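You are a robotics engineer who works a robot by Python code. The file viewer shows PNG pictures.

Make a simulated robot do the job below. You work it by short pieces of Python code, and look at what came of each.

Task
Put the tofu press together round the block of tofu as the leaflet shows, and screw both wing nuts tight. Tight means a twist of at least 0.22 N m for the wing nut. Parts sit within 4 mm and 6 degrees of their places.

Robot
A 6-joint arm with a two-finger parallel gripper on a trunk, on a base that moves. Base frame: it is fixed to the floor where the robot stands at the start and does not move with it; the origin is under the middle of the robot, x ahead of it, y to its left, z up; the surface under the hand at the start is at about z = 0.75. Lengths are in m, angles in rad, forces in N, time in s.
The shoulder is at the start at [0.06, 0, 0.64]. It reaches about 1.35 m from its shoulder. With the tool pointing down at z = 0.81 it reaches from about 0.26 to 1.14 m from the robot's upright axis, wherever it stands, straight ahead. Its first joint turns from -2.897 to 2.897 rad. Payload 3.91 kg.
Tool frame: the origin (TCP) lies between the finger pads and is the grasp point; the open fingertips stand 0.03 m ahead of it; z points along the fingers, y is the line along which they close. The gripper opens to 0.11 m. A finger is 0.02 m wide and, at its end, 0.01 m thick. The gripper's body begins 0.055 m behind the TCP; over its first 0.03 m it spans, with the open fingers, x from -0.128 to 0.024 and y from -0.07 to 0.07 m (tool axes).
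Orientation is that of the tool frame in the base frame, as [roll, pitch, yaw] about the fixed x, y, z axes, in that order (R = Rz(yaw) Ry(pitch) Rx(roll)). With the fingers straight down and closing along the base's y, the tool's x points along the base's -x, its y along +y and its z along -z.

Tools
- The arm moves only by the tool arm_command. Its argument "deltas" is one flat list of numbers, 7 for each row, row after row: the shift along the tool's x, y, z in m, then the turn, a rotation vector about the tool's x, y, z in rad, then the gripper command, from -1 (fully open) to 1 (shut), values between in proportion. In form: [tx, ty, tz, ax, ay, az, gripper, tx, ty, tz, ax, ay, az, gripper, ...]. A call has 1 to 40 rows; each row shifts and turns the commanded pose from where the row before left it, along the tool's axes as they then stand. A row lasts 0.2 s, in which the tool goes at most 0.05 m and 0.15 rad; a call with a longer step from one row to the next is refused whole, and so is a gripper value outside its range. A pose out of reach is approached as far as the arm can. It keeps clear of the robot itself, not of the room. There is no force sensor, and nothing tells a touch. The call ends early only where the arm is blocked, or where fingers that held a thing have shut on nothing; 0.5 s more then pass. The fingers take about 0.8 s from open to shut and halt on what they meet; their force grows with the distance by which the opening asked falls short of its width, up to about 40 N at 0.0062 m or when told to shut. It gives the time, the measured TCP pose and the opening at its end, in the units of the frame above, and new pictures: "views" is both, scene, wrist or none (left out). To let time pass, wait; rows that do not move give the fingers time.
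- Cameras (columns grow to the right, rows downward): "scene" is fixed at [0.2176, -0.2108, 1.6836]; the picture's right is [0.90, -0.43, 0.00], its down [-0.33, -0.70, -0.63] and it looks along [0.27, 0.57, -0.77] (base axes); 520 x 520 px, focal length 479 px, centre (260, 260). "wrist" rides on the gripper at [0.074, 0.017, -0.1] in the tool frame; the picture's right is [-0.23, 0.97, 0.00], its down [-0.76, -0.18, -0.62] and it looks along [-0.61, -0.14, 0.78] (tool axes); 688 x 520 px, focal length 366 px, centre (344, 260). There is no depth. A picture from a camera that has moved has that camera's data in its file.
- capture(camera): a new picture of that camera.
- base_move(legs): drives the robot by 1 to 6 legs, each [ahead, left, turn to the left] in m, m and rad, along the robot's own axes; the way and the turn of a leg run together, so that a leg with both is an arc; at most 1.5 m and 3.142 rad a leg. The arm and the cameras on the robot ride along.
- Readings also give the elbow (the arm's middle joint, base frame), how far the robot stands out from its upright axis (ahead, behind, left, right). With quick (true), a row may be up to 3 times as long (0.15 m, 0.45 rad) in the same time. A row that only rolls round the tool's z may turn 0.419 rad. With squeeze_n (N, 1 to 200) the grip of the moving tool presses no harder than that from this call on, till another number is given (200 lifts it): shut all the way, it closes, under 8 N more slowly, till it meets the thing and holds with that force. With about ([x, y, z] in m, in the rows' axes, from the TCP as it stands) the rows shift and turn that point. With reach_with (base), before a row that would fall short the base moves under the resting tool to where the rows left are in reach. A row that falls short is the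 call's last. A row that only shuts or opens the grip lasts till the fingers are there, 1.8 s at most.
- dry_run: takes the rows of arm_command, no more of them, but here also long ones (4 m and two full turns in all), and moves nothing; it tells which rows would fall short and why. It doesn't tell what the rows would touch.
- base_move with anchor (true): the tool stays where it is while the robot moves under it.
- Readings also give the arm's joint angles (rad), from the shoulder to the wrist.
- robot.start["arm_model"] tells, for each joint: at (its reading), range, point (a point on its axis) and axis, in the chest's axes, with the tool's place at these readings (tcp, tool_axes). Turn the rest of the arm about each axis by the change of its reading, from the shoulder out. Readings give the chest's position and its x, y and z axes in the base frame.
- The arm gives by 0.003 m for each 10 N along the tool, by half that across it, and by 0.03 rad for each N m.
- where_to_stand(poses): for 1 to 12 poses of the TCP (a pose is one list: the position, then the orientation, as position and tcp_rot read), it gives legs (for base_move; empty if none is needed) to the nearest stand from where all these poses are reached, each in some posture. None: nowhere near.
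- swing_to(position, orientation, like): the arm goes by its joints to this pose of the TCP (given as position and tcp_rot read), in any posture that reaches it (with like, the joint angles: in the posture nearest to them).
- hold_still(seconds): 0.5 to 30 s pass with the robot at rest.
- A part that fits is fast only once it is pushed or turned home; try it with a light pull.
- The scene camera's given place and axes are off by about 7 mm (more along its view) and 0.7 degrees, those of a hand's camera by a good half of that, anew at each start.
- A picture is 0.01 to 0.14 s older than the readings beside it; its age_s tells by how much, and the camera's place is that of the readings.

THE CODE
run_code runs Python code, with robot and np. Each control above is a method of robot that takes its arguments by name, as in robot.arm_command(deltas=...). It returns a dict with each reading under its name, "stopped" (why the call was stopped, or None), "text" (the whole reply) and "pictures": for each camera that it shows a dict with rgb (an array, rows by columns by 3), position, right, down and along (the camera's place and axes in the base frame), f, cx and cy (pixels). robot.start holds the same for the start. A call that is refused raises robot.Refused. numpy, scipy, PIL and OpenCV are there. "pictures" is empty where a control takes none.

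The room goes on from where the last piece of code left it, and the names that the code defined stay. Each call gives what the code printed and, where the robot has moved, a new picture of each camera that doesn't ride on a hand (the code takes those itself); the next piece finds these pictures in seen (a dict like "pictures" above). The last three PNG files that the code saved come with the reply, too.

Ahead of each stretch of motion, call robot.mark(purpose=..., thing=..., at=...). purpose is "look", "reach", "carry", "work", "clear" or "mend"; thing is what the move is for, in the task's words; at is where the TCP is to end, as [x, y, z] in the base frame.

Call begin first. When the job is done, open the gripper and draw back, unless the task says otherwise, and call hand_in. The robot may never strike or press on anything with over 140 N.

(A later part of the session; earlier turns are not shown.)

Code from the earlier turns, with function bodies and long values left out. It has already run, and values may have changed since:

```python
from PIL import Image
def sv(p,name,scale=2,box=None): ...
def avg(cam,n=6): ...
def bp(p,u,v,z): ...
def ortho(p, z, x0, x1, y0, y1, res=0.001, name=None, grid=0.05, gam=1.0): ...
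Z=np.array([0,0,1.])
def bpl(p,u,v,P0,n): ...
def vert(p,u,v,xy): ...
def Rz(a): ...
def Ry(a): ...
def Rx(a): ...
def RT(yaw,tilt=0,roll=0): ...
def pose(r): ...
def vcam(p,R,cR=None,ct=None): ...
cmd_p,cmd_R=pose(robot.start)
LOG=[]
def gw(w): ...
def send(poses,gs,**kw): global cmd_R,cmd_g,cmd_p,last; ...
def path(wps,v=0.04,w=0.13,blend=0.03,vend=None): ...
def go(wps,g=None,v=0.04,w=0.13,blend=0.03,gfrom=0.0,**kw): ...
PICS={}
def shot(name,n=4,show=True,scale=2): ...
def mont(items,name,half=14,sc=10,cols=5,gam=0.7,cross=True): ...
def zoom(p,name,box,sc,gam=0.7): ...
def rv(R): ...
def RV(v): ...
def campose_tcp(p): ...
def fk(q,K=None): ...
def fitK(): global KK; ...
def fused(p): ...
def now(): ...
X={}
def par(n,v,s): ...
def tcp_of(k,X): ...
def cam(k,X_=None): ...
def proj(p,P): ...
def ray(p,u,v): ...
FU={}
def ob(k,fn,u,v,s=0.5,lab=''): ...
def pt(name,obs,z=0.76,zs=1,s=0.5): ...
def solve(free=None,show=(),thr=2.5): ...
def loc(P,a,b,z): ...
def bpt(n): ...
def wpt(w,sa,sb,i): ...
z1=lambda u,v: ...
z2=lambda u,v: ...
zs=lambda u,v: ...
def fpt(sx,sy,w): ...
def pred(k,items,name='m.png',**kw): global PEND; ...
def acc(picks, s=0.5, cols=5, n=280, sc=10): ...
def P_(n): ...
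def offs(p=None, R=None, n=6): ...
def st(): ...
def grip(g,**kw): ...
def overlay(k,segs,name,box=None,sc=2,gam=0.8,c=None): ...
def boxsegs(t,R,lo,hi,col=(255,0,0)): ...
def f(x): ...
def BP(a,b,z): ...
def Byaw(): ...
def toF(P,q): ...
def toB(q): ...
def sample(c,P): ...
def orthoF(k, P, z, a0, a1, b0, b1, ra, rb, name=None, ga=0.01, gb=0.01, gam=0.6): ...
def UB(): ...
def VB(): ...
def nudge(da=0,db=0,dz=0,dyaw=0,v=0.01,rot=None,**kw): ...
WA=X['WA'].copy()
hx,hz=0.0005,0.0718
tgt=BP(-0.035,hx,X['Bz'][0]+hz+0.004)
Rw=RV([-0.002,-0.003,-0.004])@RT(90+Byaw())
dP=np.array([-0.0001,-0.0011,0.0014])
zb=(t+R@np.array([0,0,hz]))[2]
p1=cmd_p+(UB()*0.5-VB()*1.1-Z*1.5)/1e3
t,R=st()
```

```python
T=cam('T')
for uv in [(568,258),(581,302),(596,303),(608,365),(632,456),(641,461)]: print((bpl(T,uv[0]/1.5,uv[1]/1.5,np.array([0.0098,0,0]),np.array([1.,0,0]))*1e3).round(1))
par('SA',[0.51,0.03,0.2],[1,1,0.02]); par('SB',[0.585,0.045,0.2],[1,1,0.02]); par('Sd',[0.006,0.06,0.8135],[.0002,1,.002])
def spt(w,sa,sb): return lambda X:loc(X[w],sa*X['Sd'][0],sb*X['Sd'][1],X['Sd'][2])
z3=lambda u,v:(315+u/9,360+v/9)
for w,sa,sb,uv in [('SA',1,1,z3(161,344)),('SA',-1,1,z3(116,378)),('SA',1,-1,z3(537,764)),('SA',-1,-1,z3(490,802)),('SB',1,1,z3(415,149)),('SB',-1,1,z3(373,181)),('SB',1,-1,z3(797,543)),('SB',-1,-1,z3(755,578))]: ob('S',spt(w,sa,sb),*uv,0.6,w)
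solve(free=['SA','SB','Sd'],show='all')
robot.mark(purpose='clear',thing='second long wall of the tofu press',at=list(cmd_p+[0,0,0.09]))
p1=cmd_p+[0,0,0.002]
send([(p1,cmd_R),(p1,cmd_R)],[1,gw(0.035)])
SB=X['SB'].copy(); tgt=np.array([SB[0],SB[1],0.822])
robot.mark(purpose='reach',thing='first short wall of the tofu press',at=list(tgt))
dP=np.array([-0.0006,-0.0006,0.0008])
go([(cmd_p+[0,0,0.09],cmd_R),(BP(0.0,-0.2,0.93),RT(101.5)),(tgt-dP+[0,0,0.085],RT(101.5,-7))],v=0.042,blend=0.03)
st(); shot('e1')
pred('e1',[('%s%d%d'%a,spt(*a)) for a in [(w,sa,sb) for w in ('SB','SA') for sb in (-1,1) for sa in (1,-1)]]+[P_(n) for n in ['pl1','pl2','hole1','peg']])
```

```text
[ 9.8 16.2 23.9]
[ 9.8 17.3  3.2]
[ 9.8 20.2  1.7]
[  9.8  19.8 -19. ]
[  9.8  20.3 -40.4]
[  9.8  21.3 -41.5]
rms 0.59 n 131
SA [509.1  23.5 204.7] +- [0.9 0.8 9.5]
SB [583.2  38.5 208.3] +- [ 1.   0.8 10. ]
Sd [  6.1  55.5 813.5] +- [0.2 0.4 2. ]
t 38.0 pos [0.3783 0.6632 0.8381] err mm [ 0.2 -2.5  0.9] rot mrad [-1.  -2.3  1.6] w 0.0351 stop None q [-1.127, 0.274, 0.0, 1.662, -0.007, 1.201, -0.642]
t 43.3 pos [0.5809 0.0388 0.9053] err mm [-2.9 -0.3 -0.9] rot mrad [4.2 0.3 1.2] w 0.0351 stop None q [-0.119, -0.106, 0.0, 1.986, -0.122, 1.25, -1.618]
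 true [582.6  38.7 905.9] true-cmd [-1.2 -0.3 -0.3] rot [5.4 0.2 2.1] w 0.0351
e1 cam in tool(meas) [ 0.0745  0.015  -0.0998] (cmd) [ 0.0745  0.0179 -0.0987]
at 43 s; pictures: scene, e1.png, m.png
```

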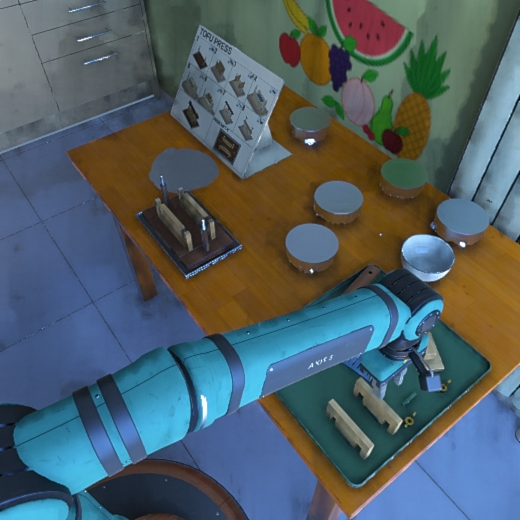

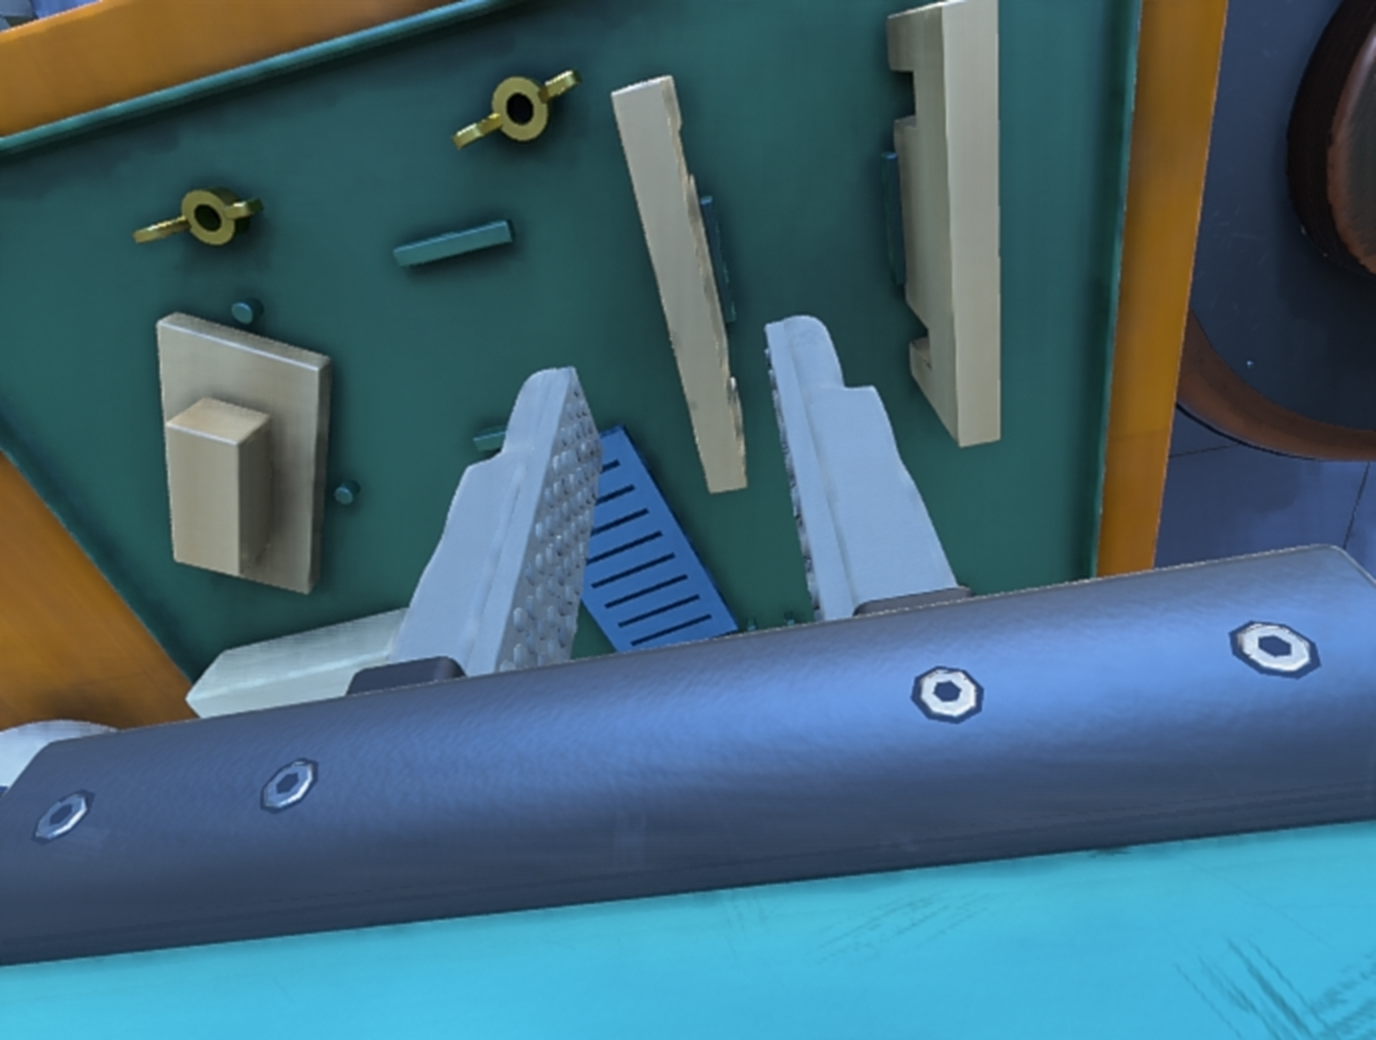

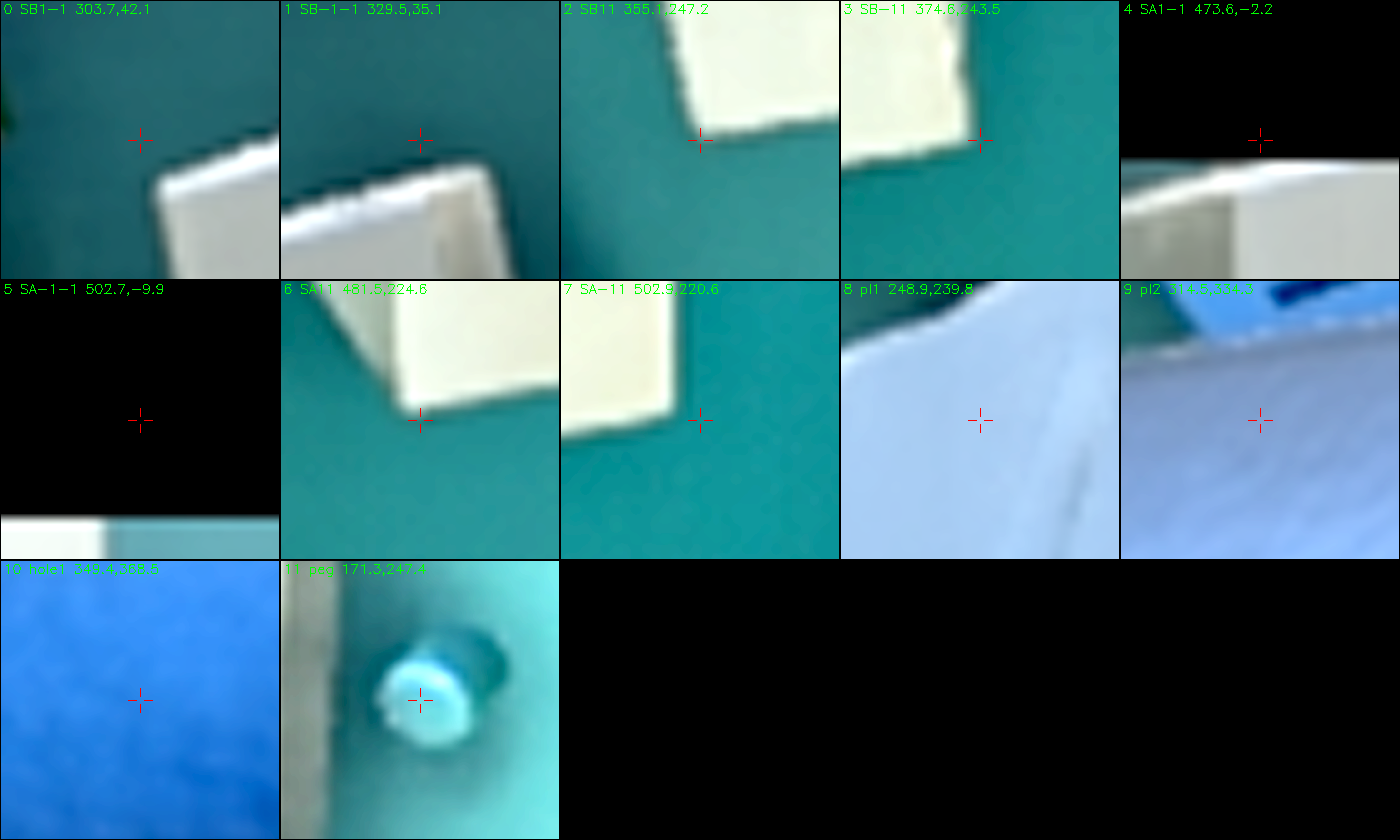

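```python
acc([(156,186),(430,181),(696,139),(968,141),(1233,181),(399,415),(676,415),(426,703)])
pt('peg2',[('e1',244/2,312/2),('S',345+88.4,255+119.5)],s=0.6)
pt('n1',[('e1',520/2,108/2),('S',)+z3(851,549)],0.765,s=0.5)
pt('n2',[('e1',207.5/2,217.5/2),('S',)+z3(1152,246)],0.765,s=0.5)
fitK(); FU.clear(); [cam(k) for k in PICS]
solve(show=['wt','wr','B','Bz','SA','SB','Sd','Wd','n1','n2','peg','peg2','pl1','pl2','hole1','F'])
zoom('e1','z1.png',(55,15,305,135),5.5)
zoom('e1','z2.png',(420,0,520,230),5)
```

```text
K [ 0.0604  0.0004  0.6399  0.0507  0.5949 -0.0429  0.5468  0.2054 -0.0009  0.0006  0.0005  0.0009  0.0022 -0.0011] rms 1.0480430385932709
rms 0.55 n 145
wt [1.4 2.4 9.3] +- [0.3 0.9 1.3]
wr [-5.1  3.8 -2. ] +- [1.8 1.5 1.2]
B [411.4 671.9 203.1] +- [0.3 0.3 1.5]
Bz [773.  847.9 879.8] +- [1.3 1.3 1.3]
hole1 [583.4 253.3 770.7] +- [0.5 0.8 1.7]
pl1 [660.8 119.8 759.1] +- [1.9 0.6 4.3]
pl2 [615.4 217.6 761.3] +- [0.7 0.6 1.7]
peg [722.6 123.9 762.7] +- [0.9 0.7 1.8]
Wd [  5.9  52.6  66.   78.2 817.8] +- [   0.1    0.2 1000.     0.4    1.5]
F [ 9.7 30.1  0.6] +- [0.1 1.3 0.2]
SA [509.6  24.5 205.6] +- [0.5 0.5 3.2]
SB [583.3  39.9 204. ] +- [0.4 0.6 2.9]
Sd [  6.   55.1 812.5] +- [0.1 0.3 1.4]
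peg2 [745.5  54.5 750.2] +- [12.1  5.3 18.7]
n1 [633.7  -7.9 761.2] +- [1.2 0.6 4.5]
n2 [738.7  20.4 762.6] +- [6.  1.6 9.2]
at 43 s; pictures: z1.png, z2.png
```

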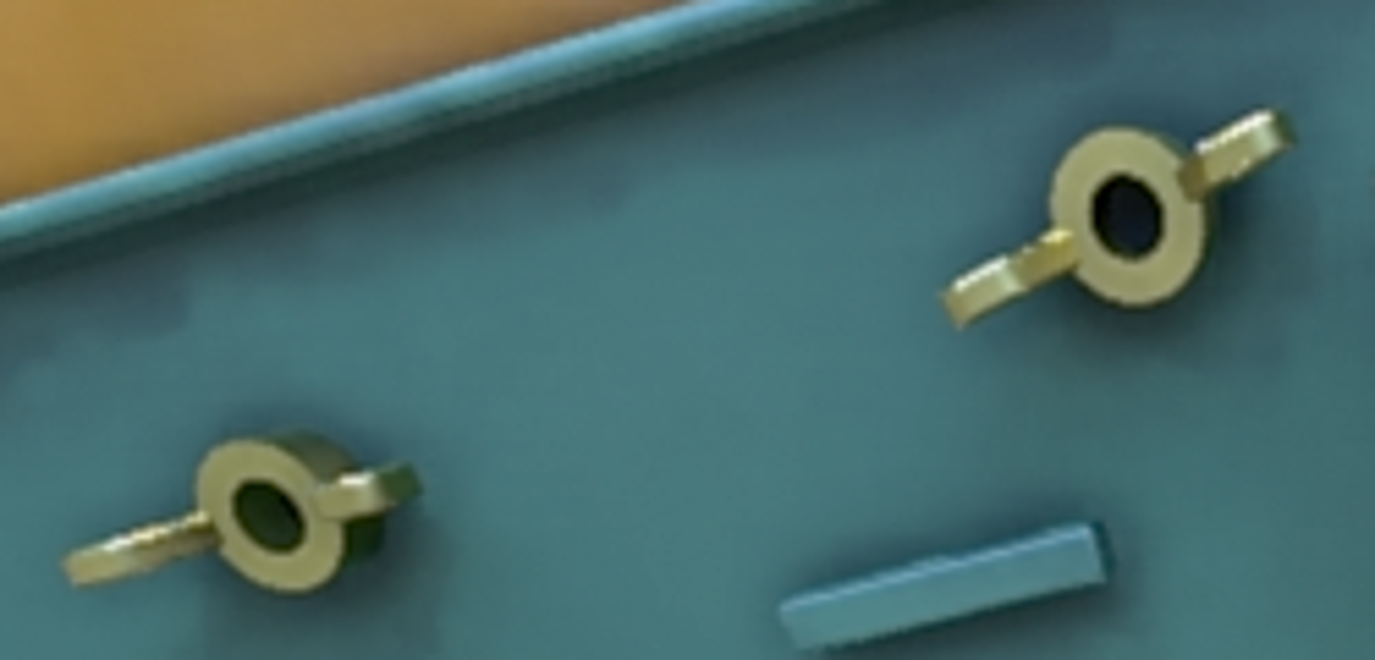

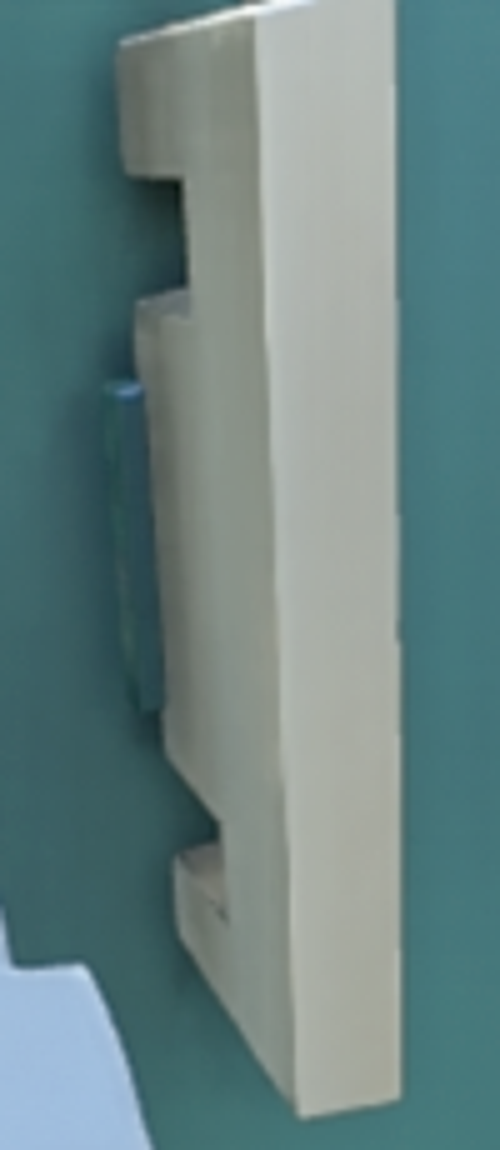

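```python
SA=X['SA']; Ua=np.array([np.cos(SA[2]),np.sin(SA[2]),0])
for uv in [(182,176),(192,316),(221,822),(229,923),(128,178),(135,305),(165,752),(173,858)]:
    print((toF(SA,bpl(cam('e1'),420+uv[0]/5,uv[1]/5,loc(SA,0.006,0,0),Ua))*1e3).round(1))
for k,uv in [('d3',(136,56)),('d3',(177,125)),('d2',(148,40)),('d2',(184,108)),('d2',(117,156))]: print(k,(toB(bpl(cam(k),uv[0]/1.5,uv[1]/1.5,BP(0.029,0,0),UB()))*1e3).round(1))
SB=X['SB'].copy(); tgt=np.array([SB[0],SB[1],0.822]); dP=np.array([-0.0012,-0.0005,0.0002])
go([(tgt-dP+[0,0,0.035],RT(90+np.degrees(SB[2]))),(tgt-dP,RT(90+np.degrees(SB[2])))],v=0.03,blend=0.02)
st(); shot('e2',show=False)
grip(1); G=st(); shot('e3',scale=1.5)
pred('e2',[('%s%d%d'%a,spt(*a)) for a in [('SB',1,-1),('SB',-1,-1),('SA',1,1),('SA',-1,1)]]+[P_(n) for n in ['n1','n2','peg','peg2','pl1']])
```

```text
[  6.  -42.1 782. ]
[  6.  -28.8 782.9]
[  6.   28.1 782.9]
[  6.   41.1 784.1]
[  6.  -41.7 755. ]
[  6.  -28.1 753.8]
[  6.   27.9 752.4]
[  6.   43.2 752.7]
d3 [ 29.  -68.3 802.9]
d3 [ 29.  -54.6 802.4]
d2 [ 29.  -68.5 802.6]
d2 [ 29.  -54.8 803.2]
d2 [ 29.  -52.6 833.1]
t 44.7 pos [0.5811 0.0389 0.8211] err mm [-3.4 -1.5 -0.7] rot mrad [ 2.6  2.2 -2.2] w 0.0351 stop None q [-0.073, -0.058, 0.0, 2.098, 0.003, 1.101, -1.702]
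 true [581.7  39.  821.7] true-cmd [-2.8 -1.4 -0.1] rot [ 3.2  2.4 -2. ] w 0.0351
e2 cam in tool(meas) [ 0.0738  0.0157 -0.101 ] (cmd) [ 0.0748  0.0194 -0.1001]
t 45.2 pos [0.5832 0.0392 0.8228] err mm [-1.3 -1.2  1. ] rot mrad [ 2.2  4.1 -2.2] w 0.0109 stop None q [-0.073, -0.056, 0.0, 2.096, 0.003, 1.101, -1.702]
 true [583.2  39.2 822.1] true-cmd [-1.3 -1.2  0.3] rot [ 3.2  3.5 -1.5] w 0.0109
e3 cam in tool(meas) [ 0.0737  0.0167 -0.099 ] (cmd) [ 0.0749  0.018  -0.0998]
at 45 s; pictures: scene, e3.png, m.png
```

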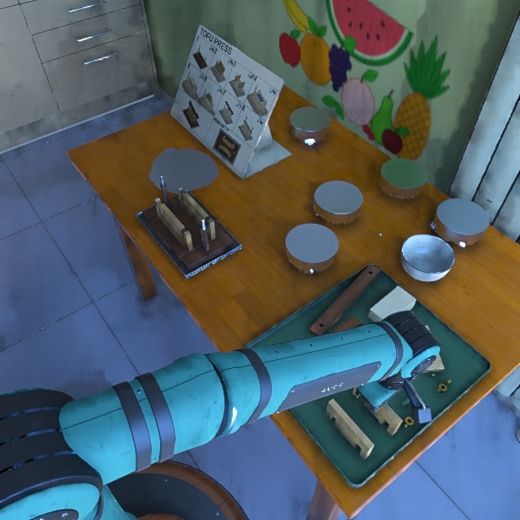

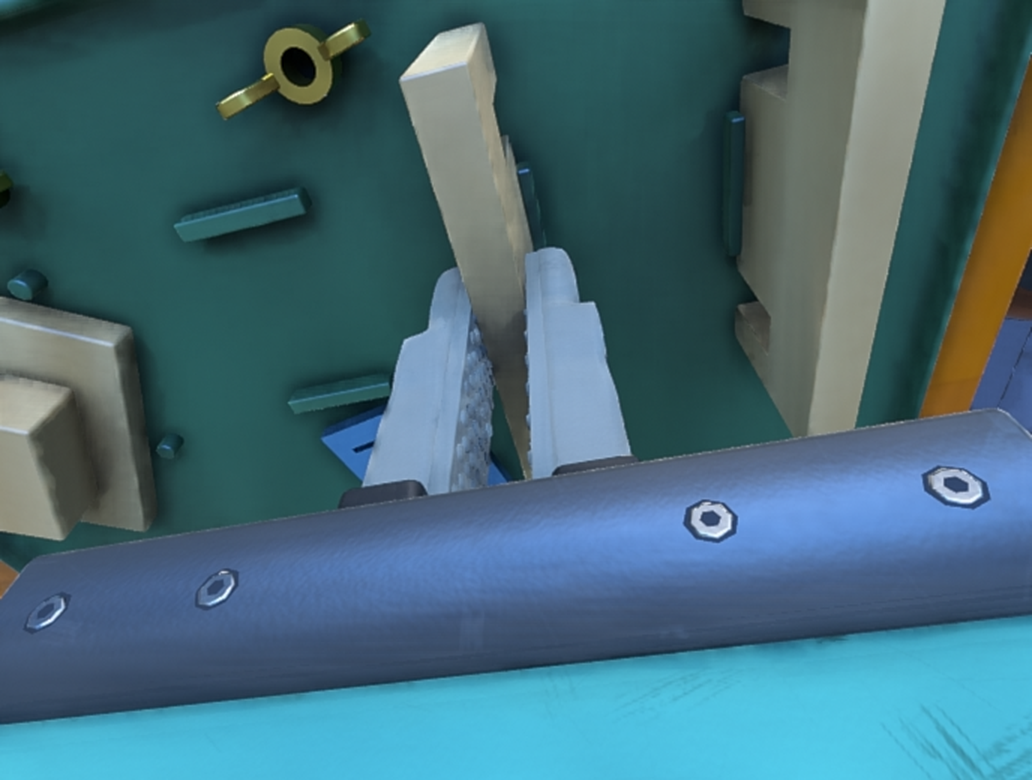

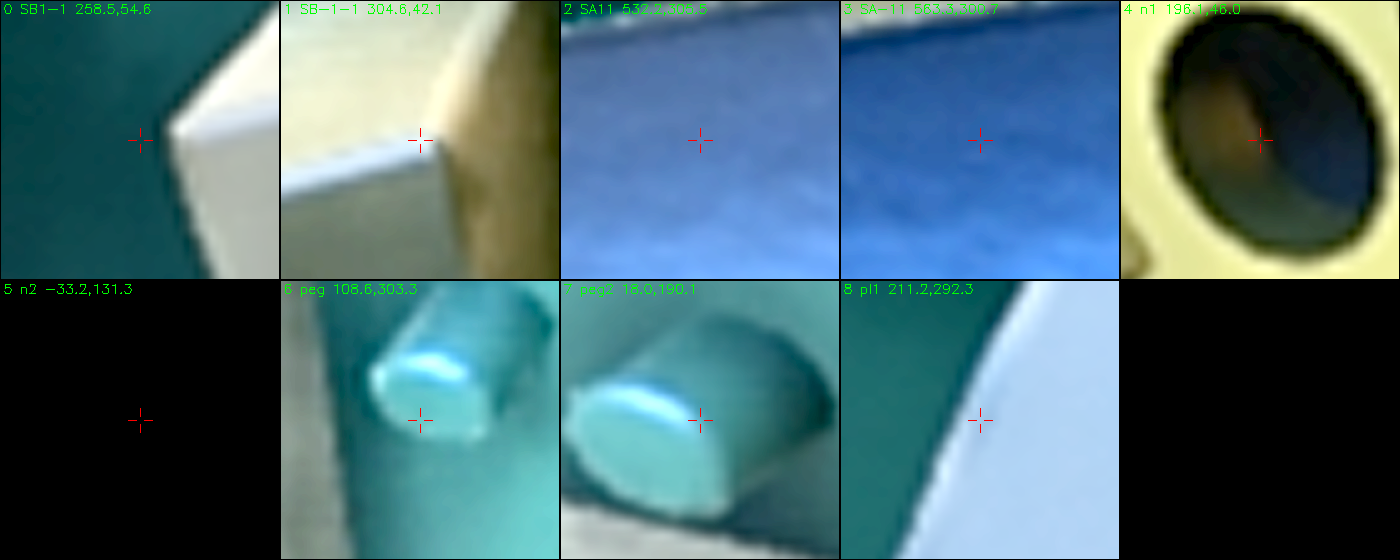

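```python
acc([(166,133),(445,133),(1270,134),(431,398),(646,451)])
ob('e3',P_('pl1')[1],320/1.5,436/1.5,0.7,'pl1'); ob('e3',P_('n1')[1],297.5/1.5,66/1.5,0.7,'n1'); ob('e3',P_('peg')[1],166.5/1.5,450/1.5,0.7,'peg'); ob('e3',P_('peg2')[1],20.5/1.5,289/1.5,0.7,'peg2')
solve(show=['SA','SB','Sd','n1','pl1','v_e2','v_e3'])
t,R=tcp_of('e3',X); print('wall top centre in tool',R.T@(loc(X['SB'],0,0,X['Sd'][2])-t))
zt=t[2]-X['Sd'][2]
for uv in [(400,80),(468,61)]: print(bp(cam('T'),uv[0]/1.5,uv[1]/1.5,zt))
hx=(R.T@(loc(X['SB'],0,0,X['Sd'][2]-0.06)-t))[0]; hz=zt+0.06; print(hx,hz)
tgt=BP(hx,-0.0615,0.833+hz+0.005); Rw=RT(Byaw())
robot.mark(purpose='carry',thing='first short wall of the tofu press',at=list(BP(hx,-0.0615,0.773+hz)))
dP=np.array([-0.0003,-0.0011,0.0012])
go([(cmd_p+[0,0,0.025],cmd_R),(cmd_p+[0,0,0.11],cmd_R),(BP(0.02,-0.18,0.975),RT(25)),(np.r_[tgt[:2]-dP[:2],0.975],Rw),(tgt-dP,Rw)],v=0.04,blend=0.025)
t,R=st(); shot('f1')
for x in (-0.035,0.035): print((toB(t+R@np.array([x+hx,0,hz]))*1e3).round(2))
par('LN',[*BP(-0.035,0,0)[:2],X['B'][2]],[.001,.001,.006]); par('LF',[*BP(0.035,0,0)[:2],X['B'][2]],[.001,.001,.006])
def lpt(w,sa,sb,i): return lambda X:loc(X[w],sa*X['Wd'][0],sb*X['Wd'][i],X['Bz'][0]+0.06)
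pred('f1',[('%s%d%d%d'%a,lpt(*a)) for a in [(w,sa,sb,i) for w in ('LN','LF') for sb,i in ((-1,3),(-1,1),(1,1),(1,3)) for sa in (1,-1)]]+[(n,bpt(n)) for n in ['studR','shR','studL','shL']])
```

```text
rms 0.55 n 154
pl1 [660.9 119.9 758.4] +- [0.6 0.6 1.4]
SA [509.6  24.3 205.6] +- [0.4 0.5 3.1]
SB [583.2  39.7 203.5] +- [0.3 0.5 2.7]
Sd [  6.   55.  812.6] +- [0.1 0.3 1.3]
n1 [633.3  -8.3 762.6] +- [0.8 0.5 2.6]
v_e2 [ 0.4 -0.   0.1  0.1 -0.1  0.3] +- [0.3 0.3 0.3 0.7 0.7 0.7]
v_e3 [-0.2  0.1  0.   0.1  0.  -0.1] +- [0.3 0.3 0.3 0.7 0.7 0.7]
wall top centre in tool [-0.0002 -0.0004  0.0095]
[ 0.0543 -0.0059  0.0095]
[0.0544 0.0059 0.0095]
2.4735189744195648e-06 0.0694703459689428
t 50.6 pos [0.4225 0.613  0.9076] err mm [-1.5  0.3  1.3] rot mrad [2.5 5.6 1.6] w 0.0109 stop None q [-1.035, 0.208, 0.0, 1.623, 0.005, 1.309, 0.831]
 true [423.1 612.9 907. ] true-cmd [-1.   0.2  0.7] rot [2.3 5.5 0.3] w 0.0109
f1 cam in tool(meas) [ 0.0733  0.0172 -0.1001] (cmd) [ 0.0743  0.0173 -0.1018]
[ 34.25 -59.88 837.37]
[-35.75 -59.91 837.71]
at 51 s; pictures: scene, f1.png, m.png
```

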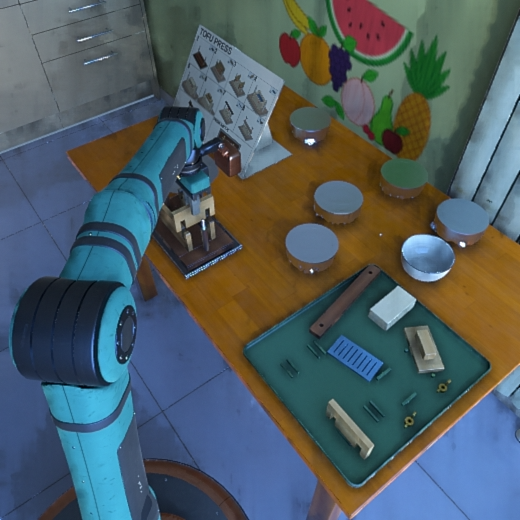

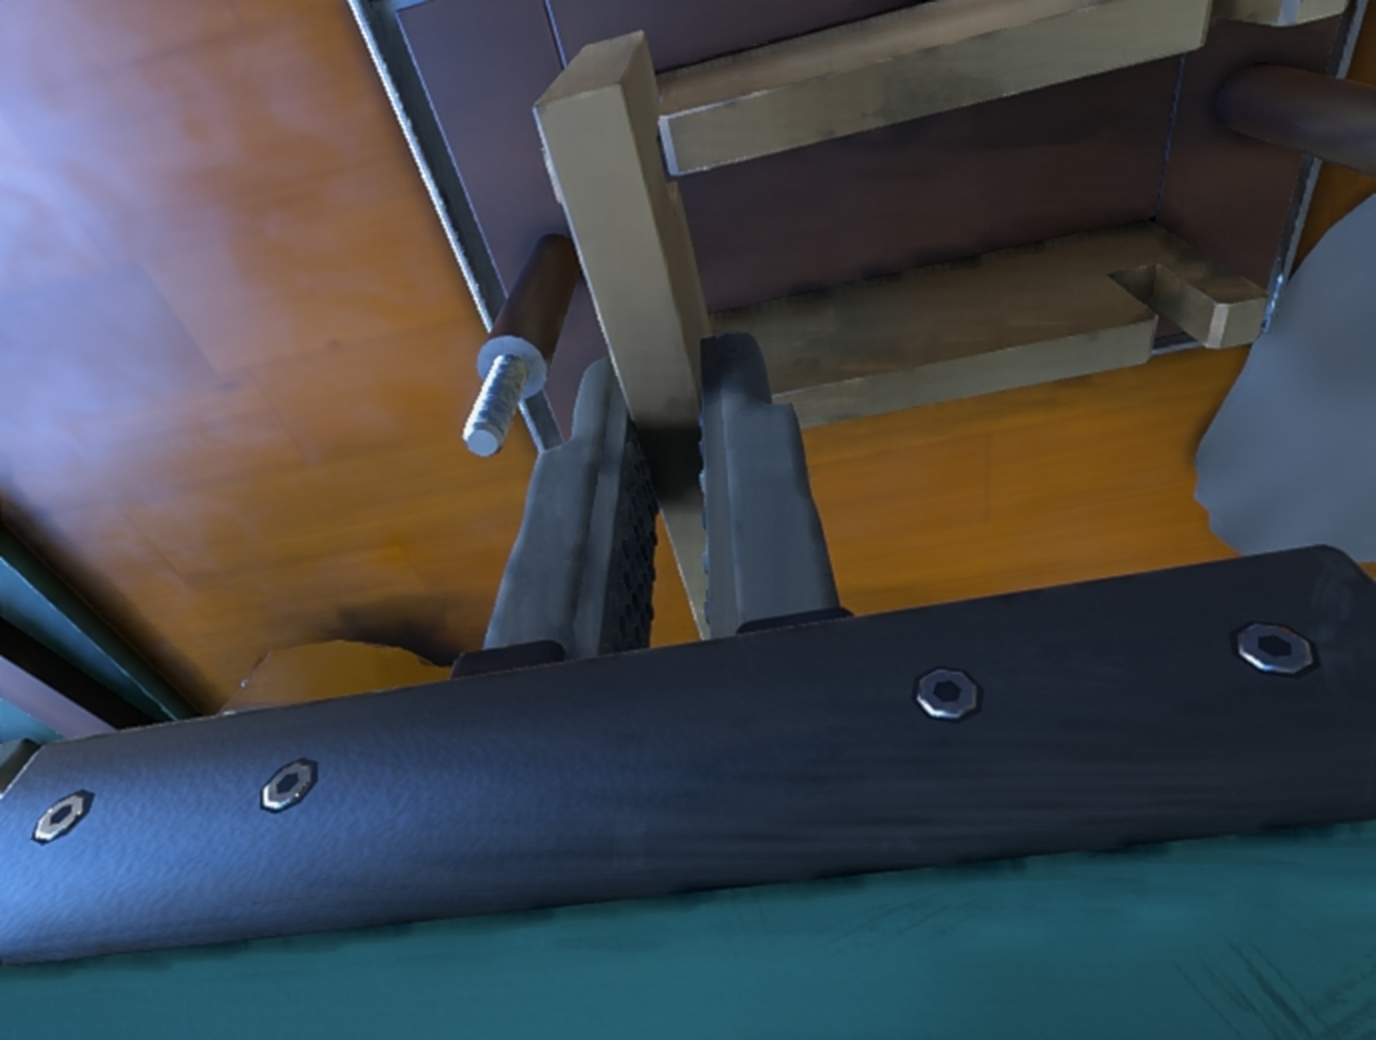

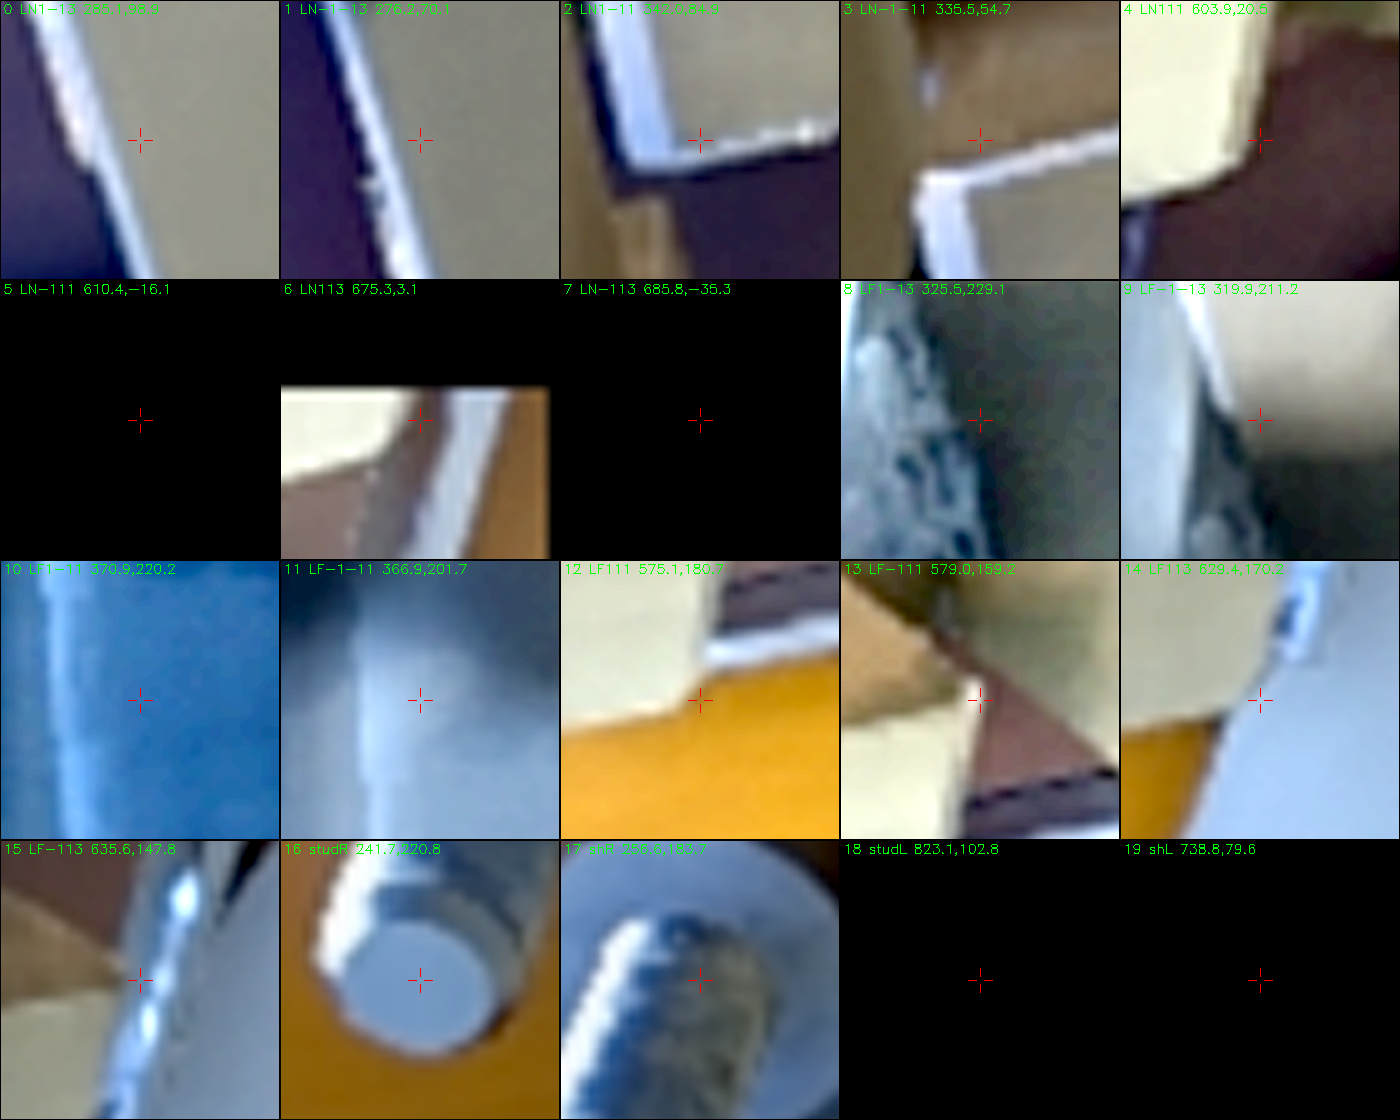

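```python
acc([(674,166),(960,177),(1221,178),(376,459),(687,714),(964,706),(1240,710),(125,987),(418,987)])
ob('f1',bpt('shR'),512/2,367/2,0.7,'shR'); ob('f1',bpt('cNR'),395/2,12/2,0.8,'cNR'); ob('f1',bpt('gFLn'),1156/2,217/2,0.8,'gFLn')
ob('d2',lpt('LF',-1,-1,1),117/1.5,156/1.5,1.0,'LF'); ob('d2',lpt('LF',1,-1,1),65/1.5,169/1.5,1.0,'LF')
solve(show=['wt','wr','B','Bz','LN','LF','v_f1'])
def showL():
    for w in ('LN','LF'): print(w,[(toB(loc(X[w],0,b,0))[:2]*1e3).round(2) for b in (-0.0612,0.0612)])
showL()
t,R=tcp_of('f1',X)
for x in (0.035,-0.035): print((toB(t+R@np.array([x-0.0003,0,hz]))*1e3).round(2))
```

```text
rms 0.55 n 168
wt [1.4 2.5 8.9] +- [0.2 0.8 1.1]
wr [-4.2  4.  -1.9] +- [1.5 1.4 1.1]
B [411.3 671.9 203. ] +- [0.3 0.3 1.4]
Bz [772.9 847.7 879.8] +- [1.2 1.2 1.2]
LN [378.  664.  202.7] +- [0.3 0.3 2.4]
LF [445.8 678.6 202.3] +- [0.3 0.3 4. ]
v_f1 [-0.2  0.2 -0.  -0.   0.   0. ] +- [0.3 0.2 0.3 0.7 0.7 0.7]
LN [array([-34.25, -62.2 ]), array([-34.2,  60.2])]
LF [array([ 35.08, -61.61]), array([35.17, 60.79])]
[-35.55 -59.74 837.67]
[ 34.45 -59.72 837.33]
at 51 s; pictures: none, as the robot has not moved
```

```python
p1=cmd_p+(UB()*0.9-VB()*1.8-Z*3)/1e3
go([(p1,cmd_R),(p1-Z*0.028,cmd_R)],v=0.01,blend=0.002)
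t,R=st(); shot('f2',scale=1.5)
for x in (0.035,-0.035): print((toB(t+R@np.array([x-0.0003,0,hz]))*1e3).round(2))
pred('f2',[('%s%d%d%d'%a,lpt(*a)) for a in [('LN',1,-1,1),('LN',-1,-1,1),('LN',1,1,1),('LF',1,1,1),('LF',-1,1,1)]]+[(n,bpt(n)) for n in ['studR','cNR']])
```

```text
t 52.0 pos [0.4239 0.6098 0.8769] err mm [-1.4 -1.4  1.6] rot mrad [2.5 5.6 1.6] w 0.0109 stop None q [-1.031, 0.216, 0.0, 1.669, 0.005, 1.255, 0.826]
 true [425.1 610.2 876.3] true-cmd [-0.2 -1.   1. ] rot [2.7 5.2 0.1] w 0.0109
f2 cam in tool(meas) [ 0.0712  0.0179 -0.0995] (cmd) [ 0.0724  0.0164 -0.1015]
[-33.9  -63.   806.99]
[ 36.09 -62.99 806.67]
at 52 s; pictures: scene, f2.png, m.png
```

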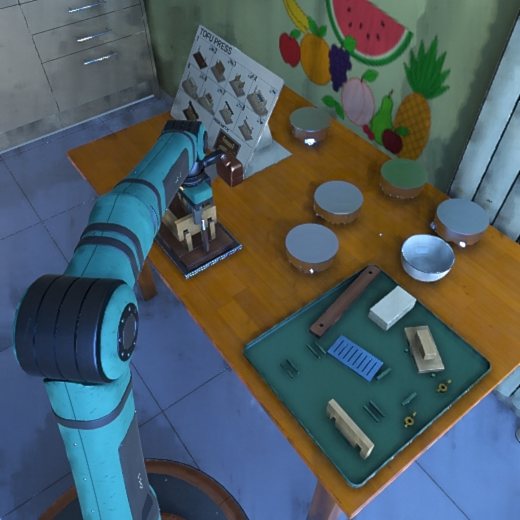

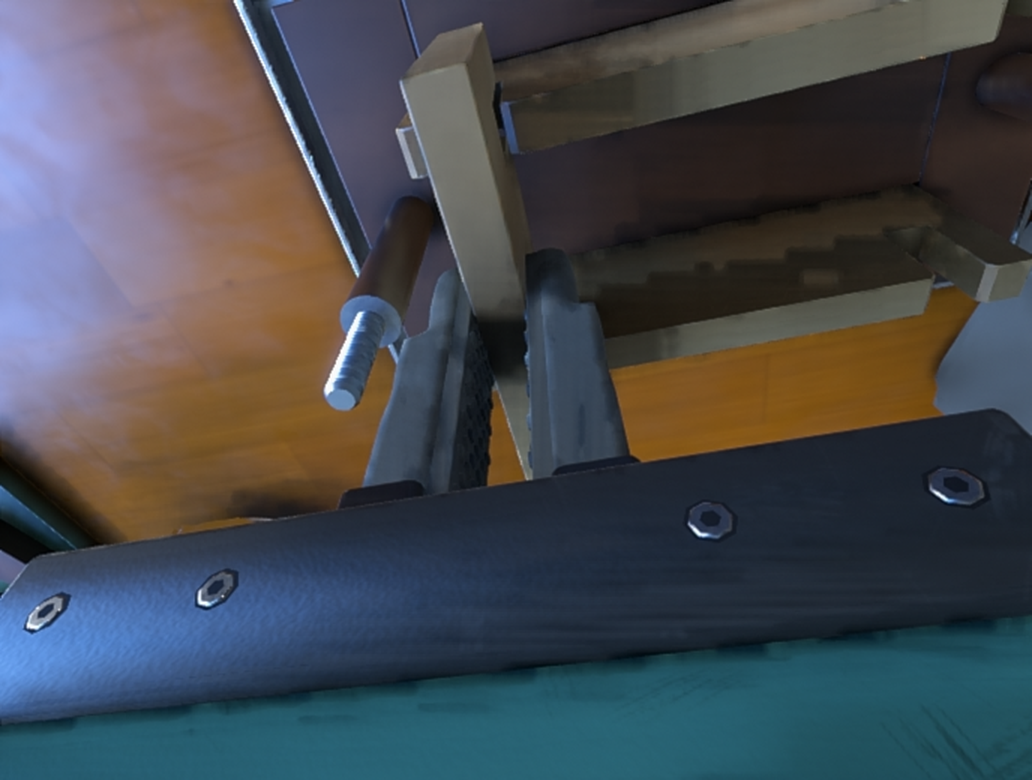

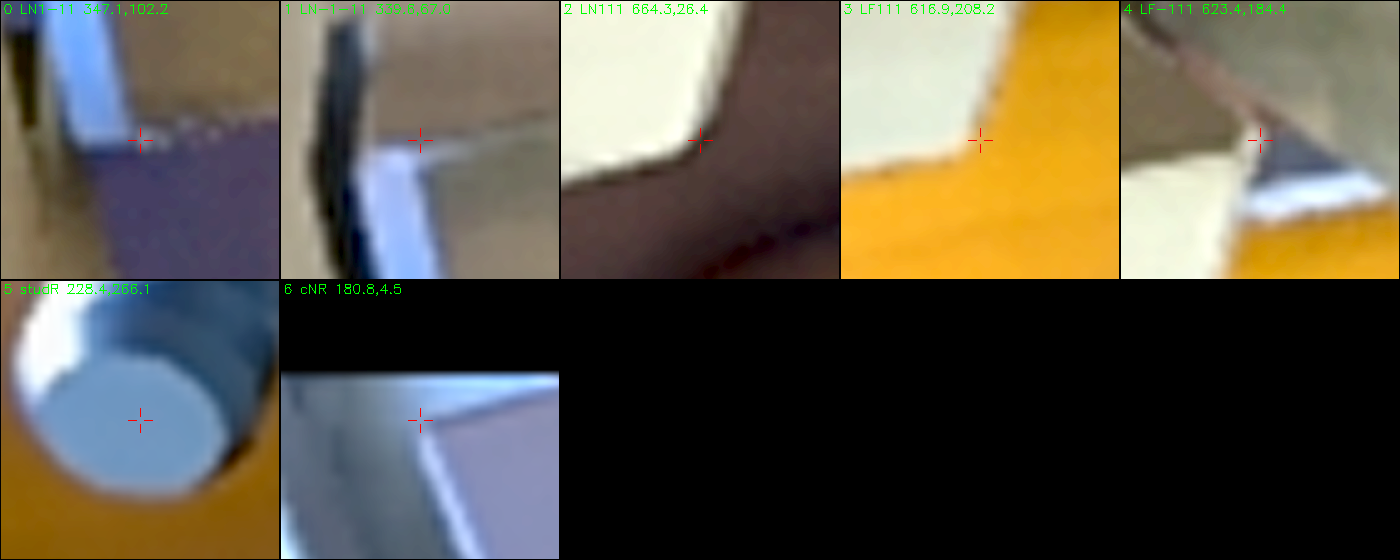

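```python
acc([(134,146),(415,150),(682,153),(966,156),(1241,147),(131,422),(414,428)])
solve(free=['v_f2'],show=['v_f2'])
t,R=tcp_of('f2',X); q=toB(t+R@np.array([-0.0003,0,hz]))*1e3; print(q)
da,db=0.4-q[0],-61.9-q[1]; print(da,db)
p1=cmd_p+(UB()*da*0.6+VB()*db*0.6-Z*2)/1e3
go([(p1,cmd_R),(p1-Z*0.012,cmd_R)],v=0.005,blend=0.002)
t,R=st()
if (t-cmd_p)[2]<0.003:
    go([(cmd_p-Z*0.023,cmd_R)],v=0.008); LOG[-1]['contact']=True
    t,R=st()
print(toB(t+R@np.array([-0.0003,0,hz]))*1e3)
shot('f3',scale=1.5);
```

```text
rms 0.55 n 175
v_f2 [-0.3  0.3  0.1  0.   0.1  0.6] +- [0.1 0.1 0.1 0.6 0.7 0.6]
[  0.8499 -62.6083 806.9593]
-0.44988603449198494 0.7083303076704652
t 53.4 pos [0.4246 0.6094 0.8629] err mm [-0.3 -2.1  1.6] rot mrad [2.5 5.6 1.6] w 0.0109 stop None q [-1.031, 0.222, 0.0, 1.686, 0.005, 1.232, 0.827]
 true [425.2 610.1 862.6] true-cmd [ 0.3 -1.4  1.4] rot [ 2.3  5.4 -0.3] w 0.0109
t 54.9 pos [0.4252 0.6107 0.8412] err mm [ 0.3 -0.8  2.9] rot mrad [ 8.7 -4.3  4.6] w 0.0109 stop None q [-1.033, 0.229, 0.0, 1.717, 0.002, 1.185, 0.827]
 true [424.7 611.  841. ] true-cmd [-0.2 -0.5  2.8] rot [ 8.3 -2.8  3.1] w 0.0109
[  1.4885 -61.8664 771.5706]
f3 cam in tool(meas) [ 0.0741  0.0184 -0.0996] (cmd) [ 0.0746  0.0165 -0.1022]
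at 55 s; pictures: scene, f3.png
```

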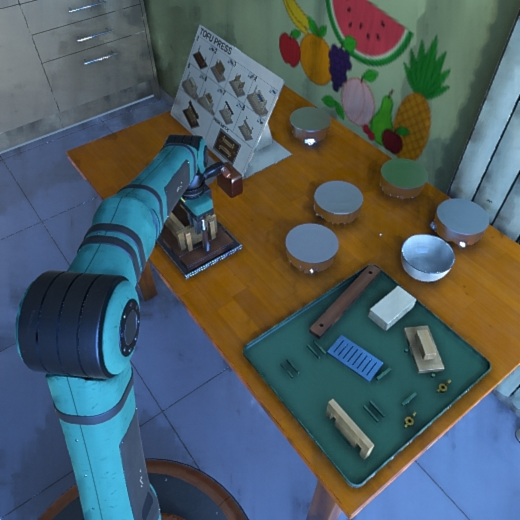

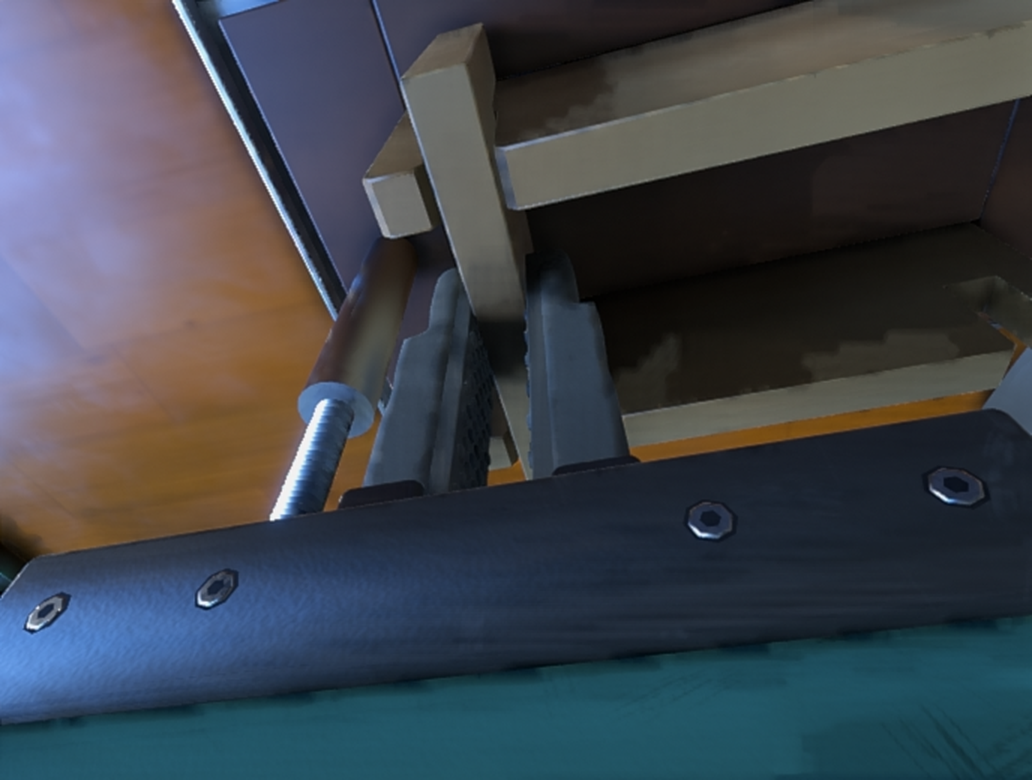

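```python
robot.mark(purpose='clear',thing='first short wall of the tofu press',at=list(cmd_p+[0,0,0.09]))
grip(gw(0.024))
SA=X['SA'].copy(); tgt=np.array([SA[0],SA[1],0.822]); Rw=RT(-90+np.degrees(SA[2]))
robot.mark(purpose='reach',thing='second short wall of the tofu press',at=list(tgt))
dP=np.array([-0.0012,-0.0005,0.0005])
go([(cmd_p+[0,0,0.105],cmd_R),(BP(0.0,-0.2,0.94),RT(-5)),(tgt-dP+[0,0,0.08],Rw),(tgt-dP+[0,0,0.03],Rw)],g=gw(0.035),gfrom=0.5,v=0.042,blend=0.025)
st(); shot('g1',scale=1.5)
pred('g1',[('%s%d%d'%a,spt(*a)) for a in [('SA',1,-1),('SA',-1,-1),('SA',1,1),('SA',-1,1)]]+[P_(n) for n in ['n1','n2','peg2']])
```

```text
t 55.5 pos [0.4249 0.6102 0.8392] err mm [-0.  -1.3  0.9] rot mrad [0.6 0.1 0.6] w 0.0237 stop None q [-1.033, 0.234, 0.0, 1.716, 0.0, 1.19, 0.827]
t 60.6 pos [0.5089 0.024  0.8508] err mm [-1.9 -0.7 -0.7] rot mrad [ 1.1 -0.4 -2.4] w 0.0351 stop None q [-0.052, -0.202, 0.0, 2.176, 0.002, 1.164, 1.415]
 true [509.7  23.9 851.2] true-cmd [-1.1 -0.8 -0.3] rot [ 1.4 -0.2 -0.6] w 0.0351
g1 cam in tool(meas) [ 0.0737  0.0178 -0.0997] (cmd) [ 0.0733  0.0159 -0.0991]
at 61 s; pictures: scene, g1.png, m.png
```

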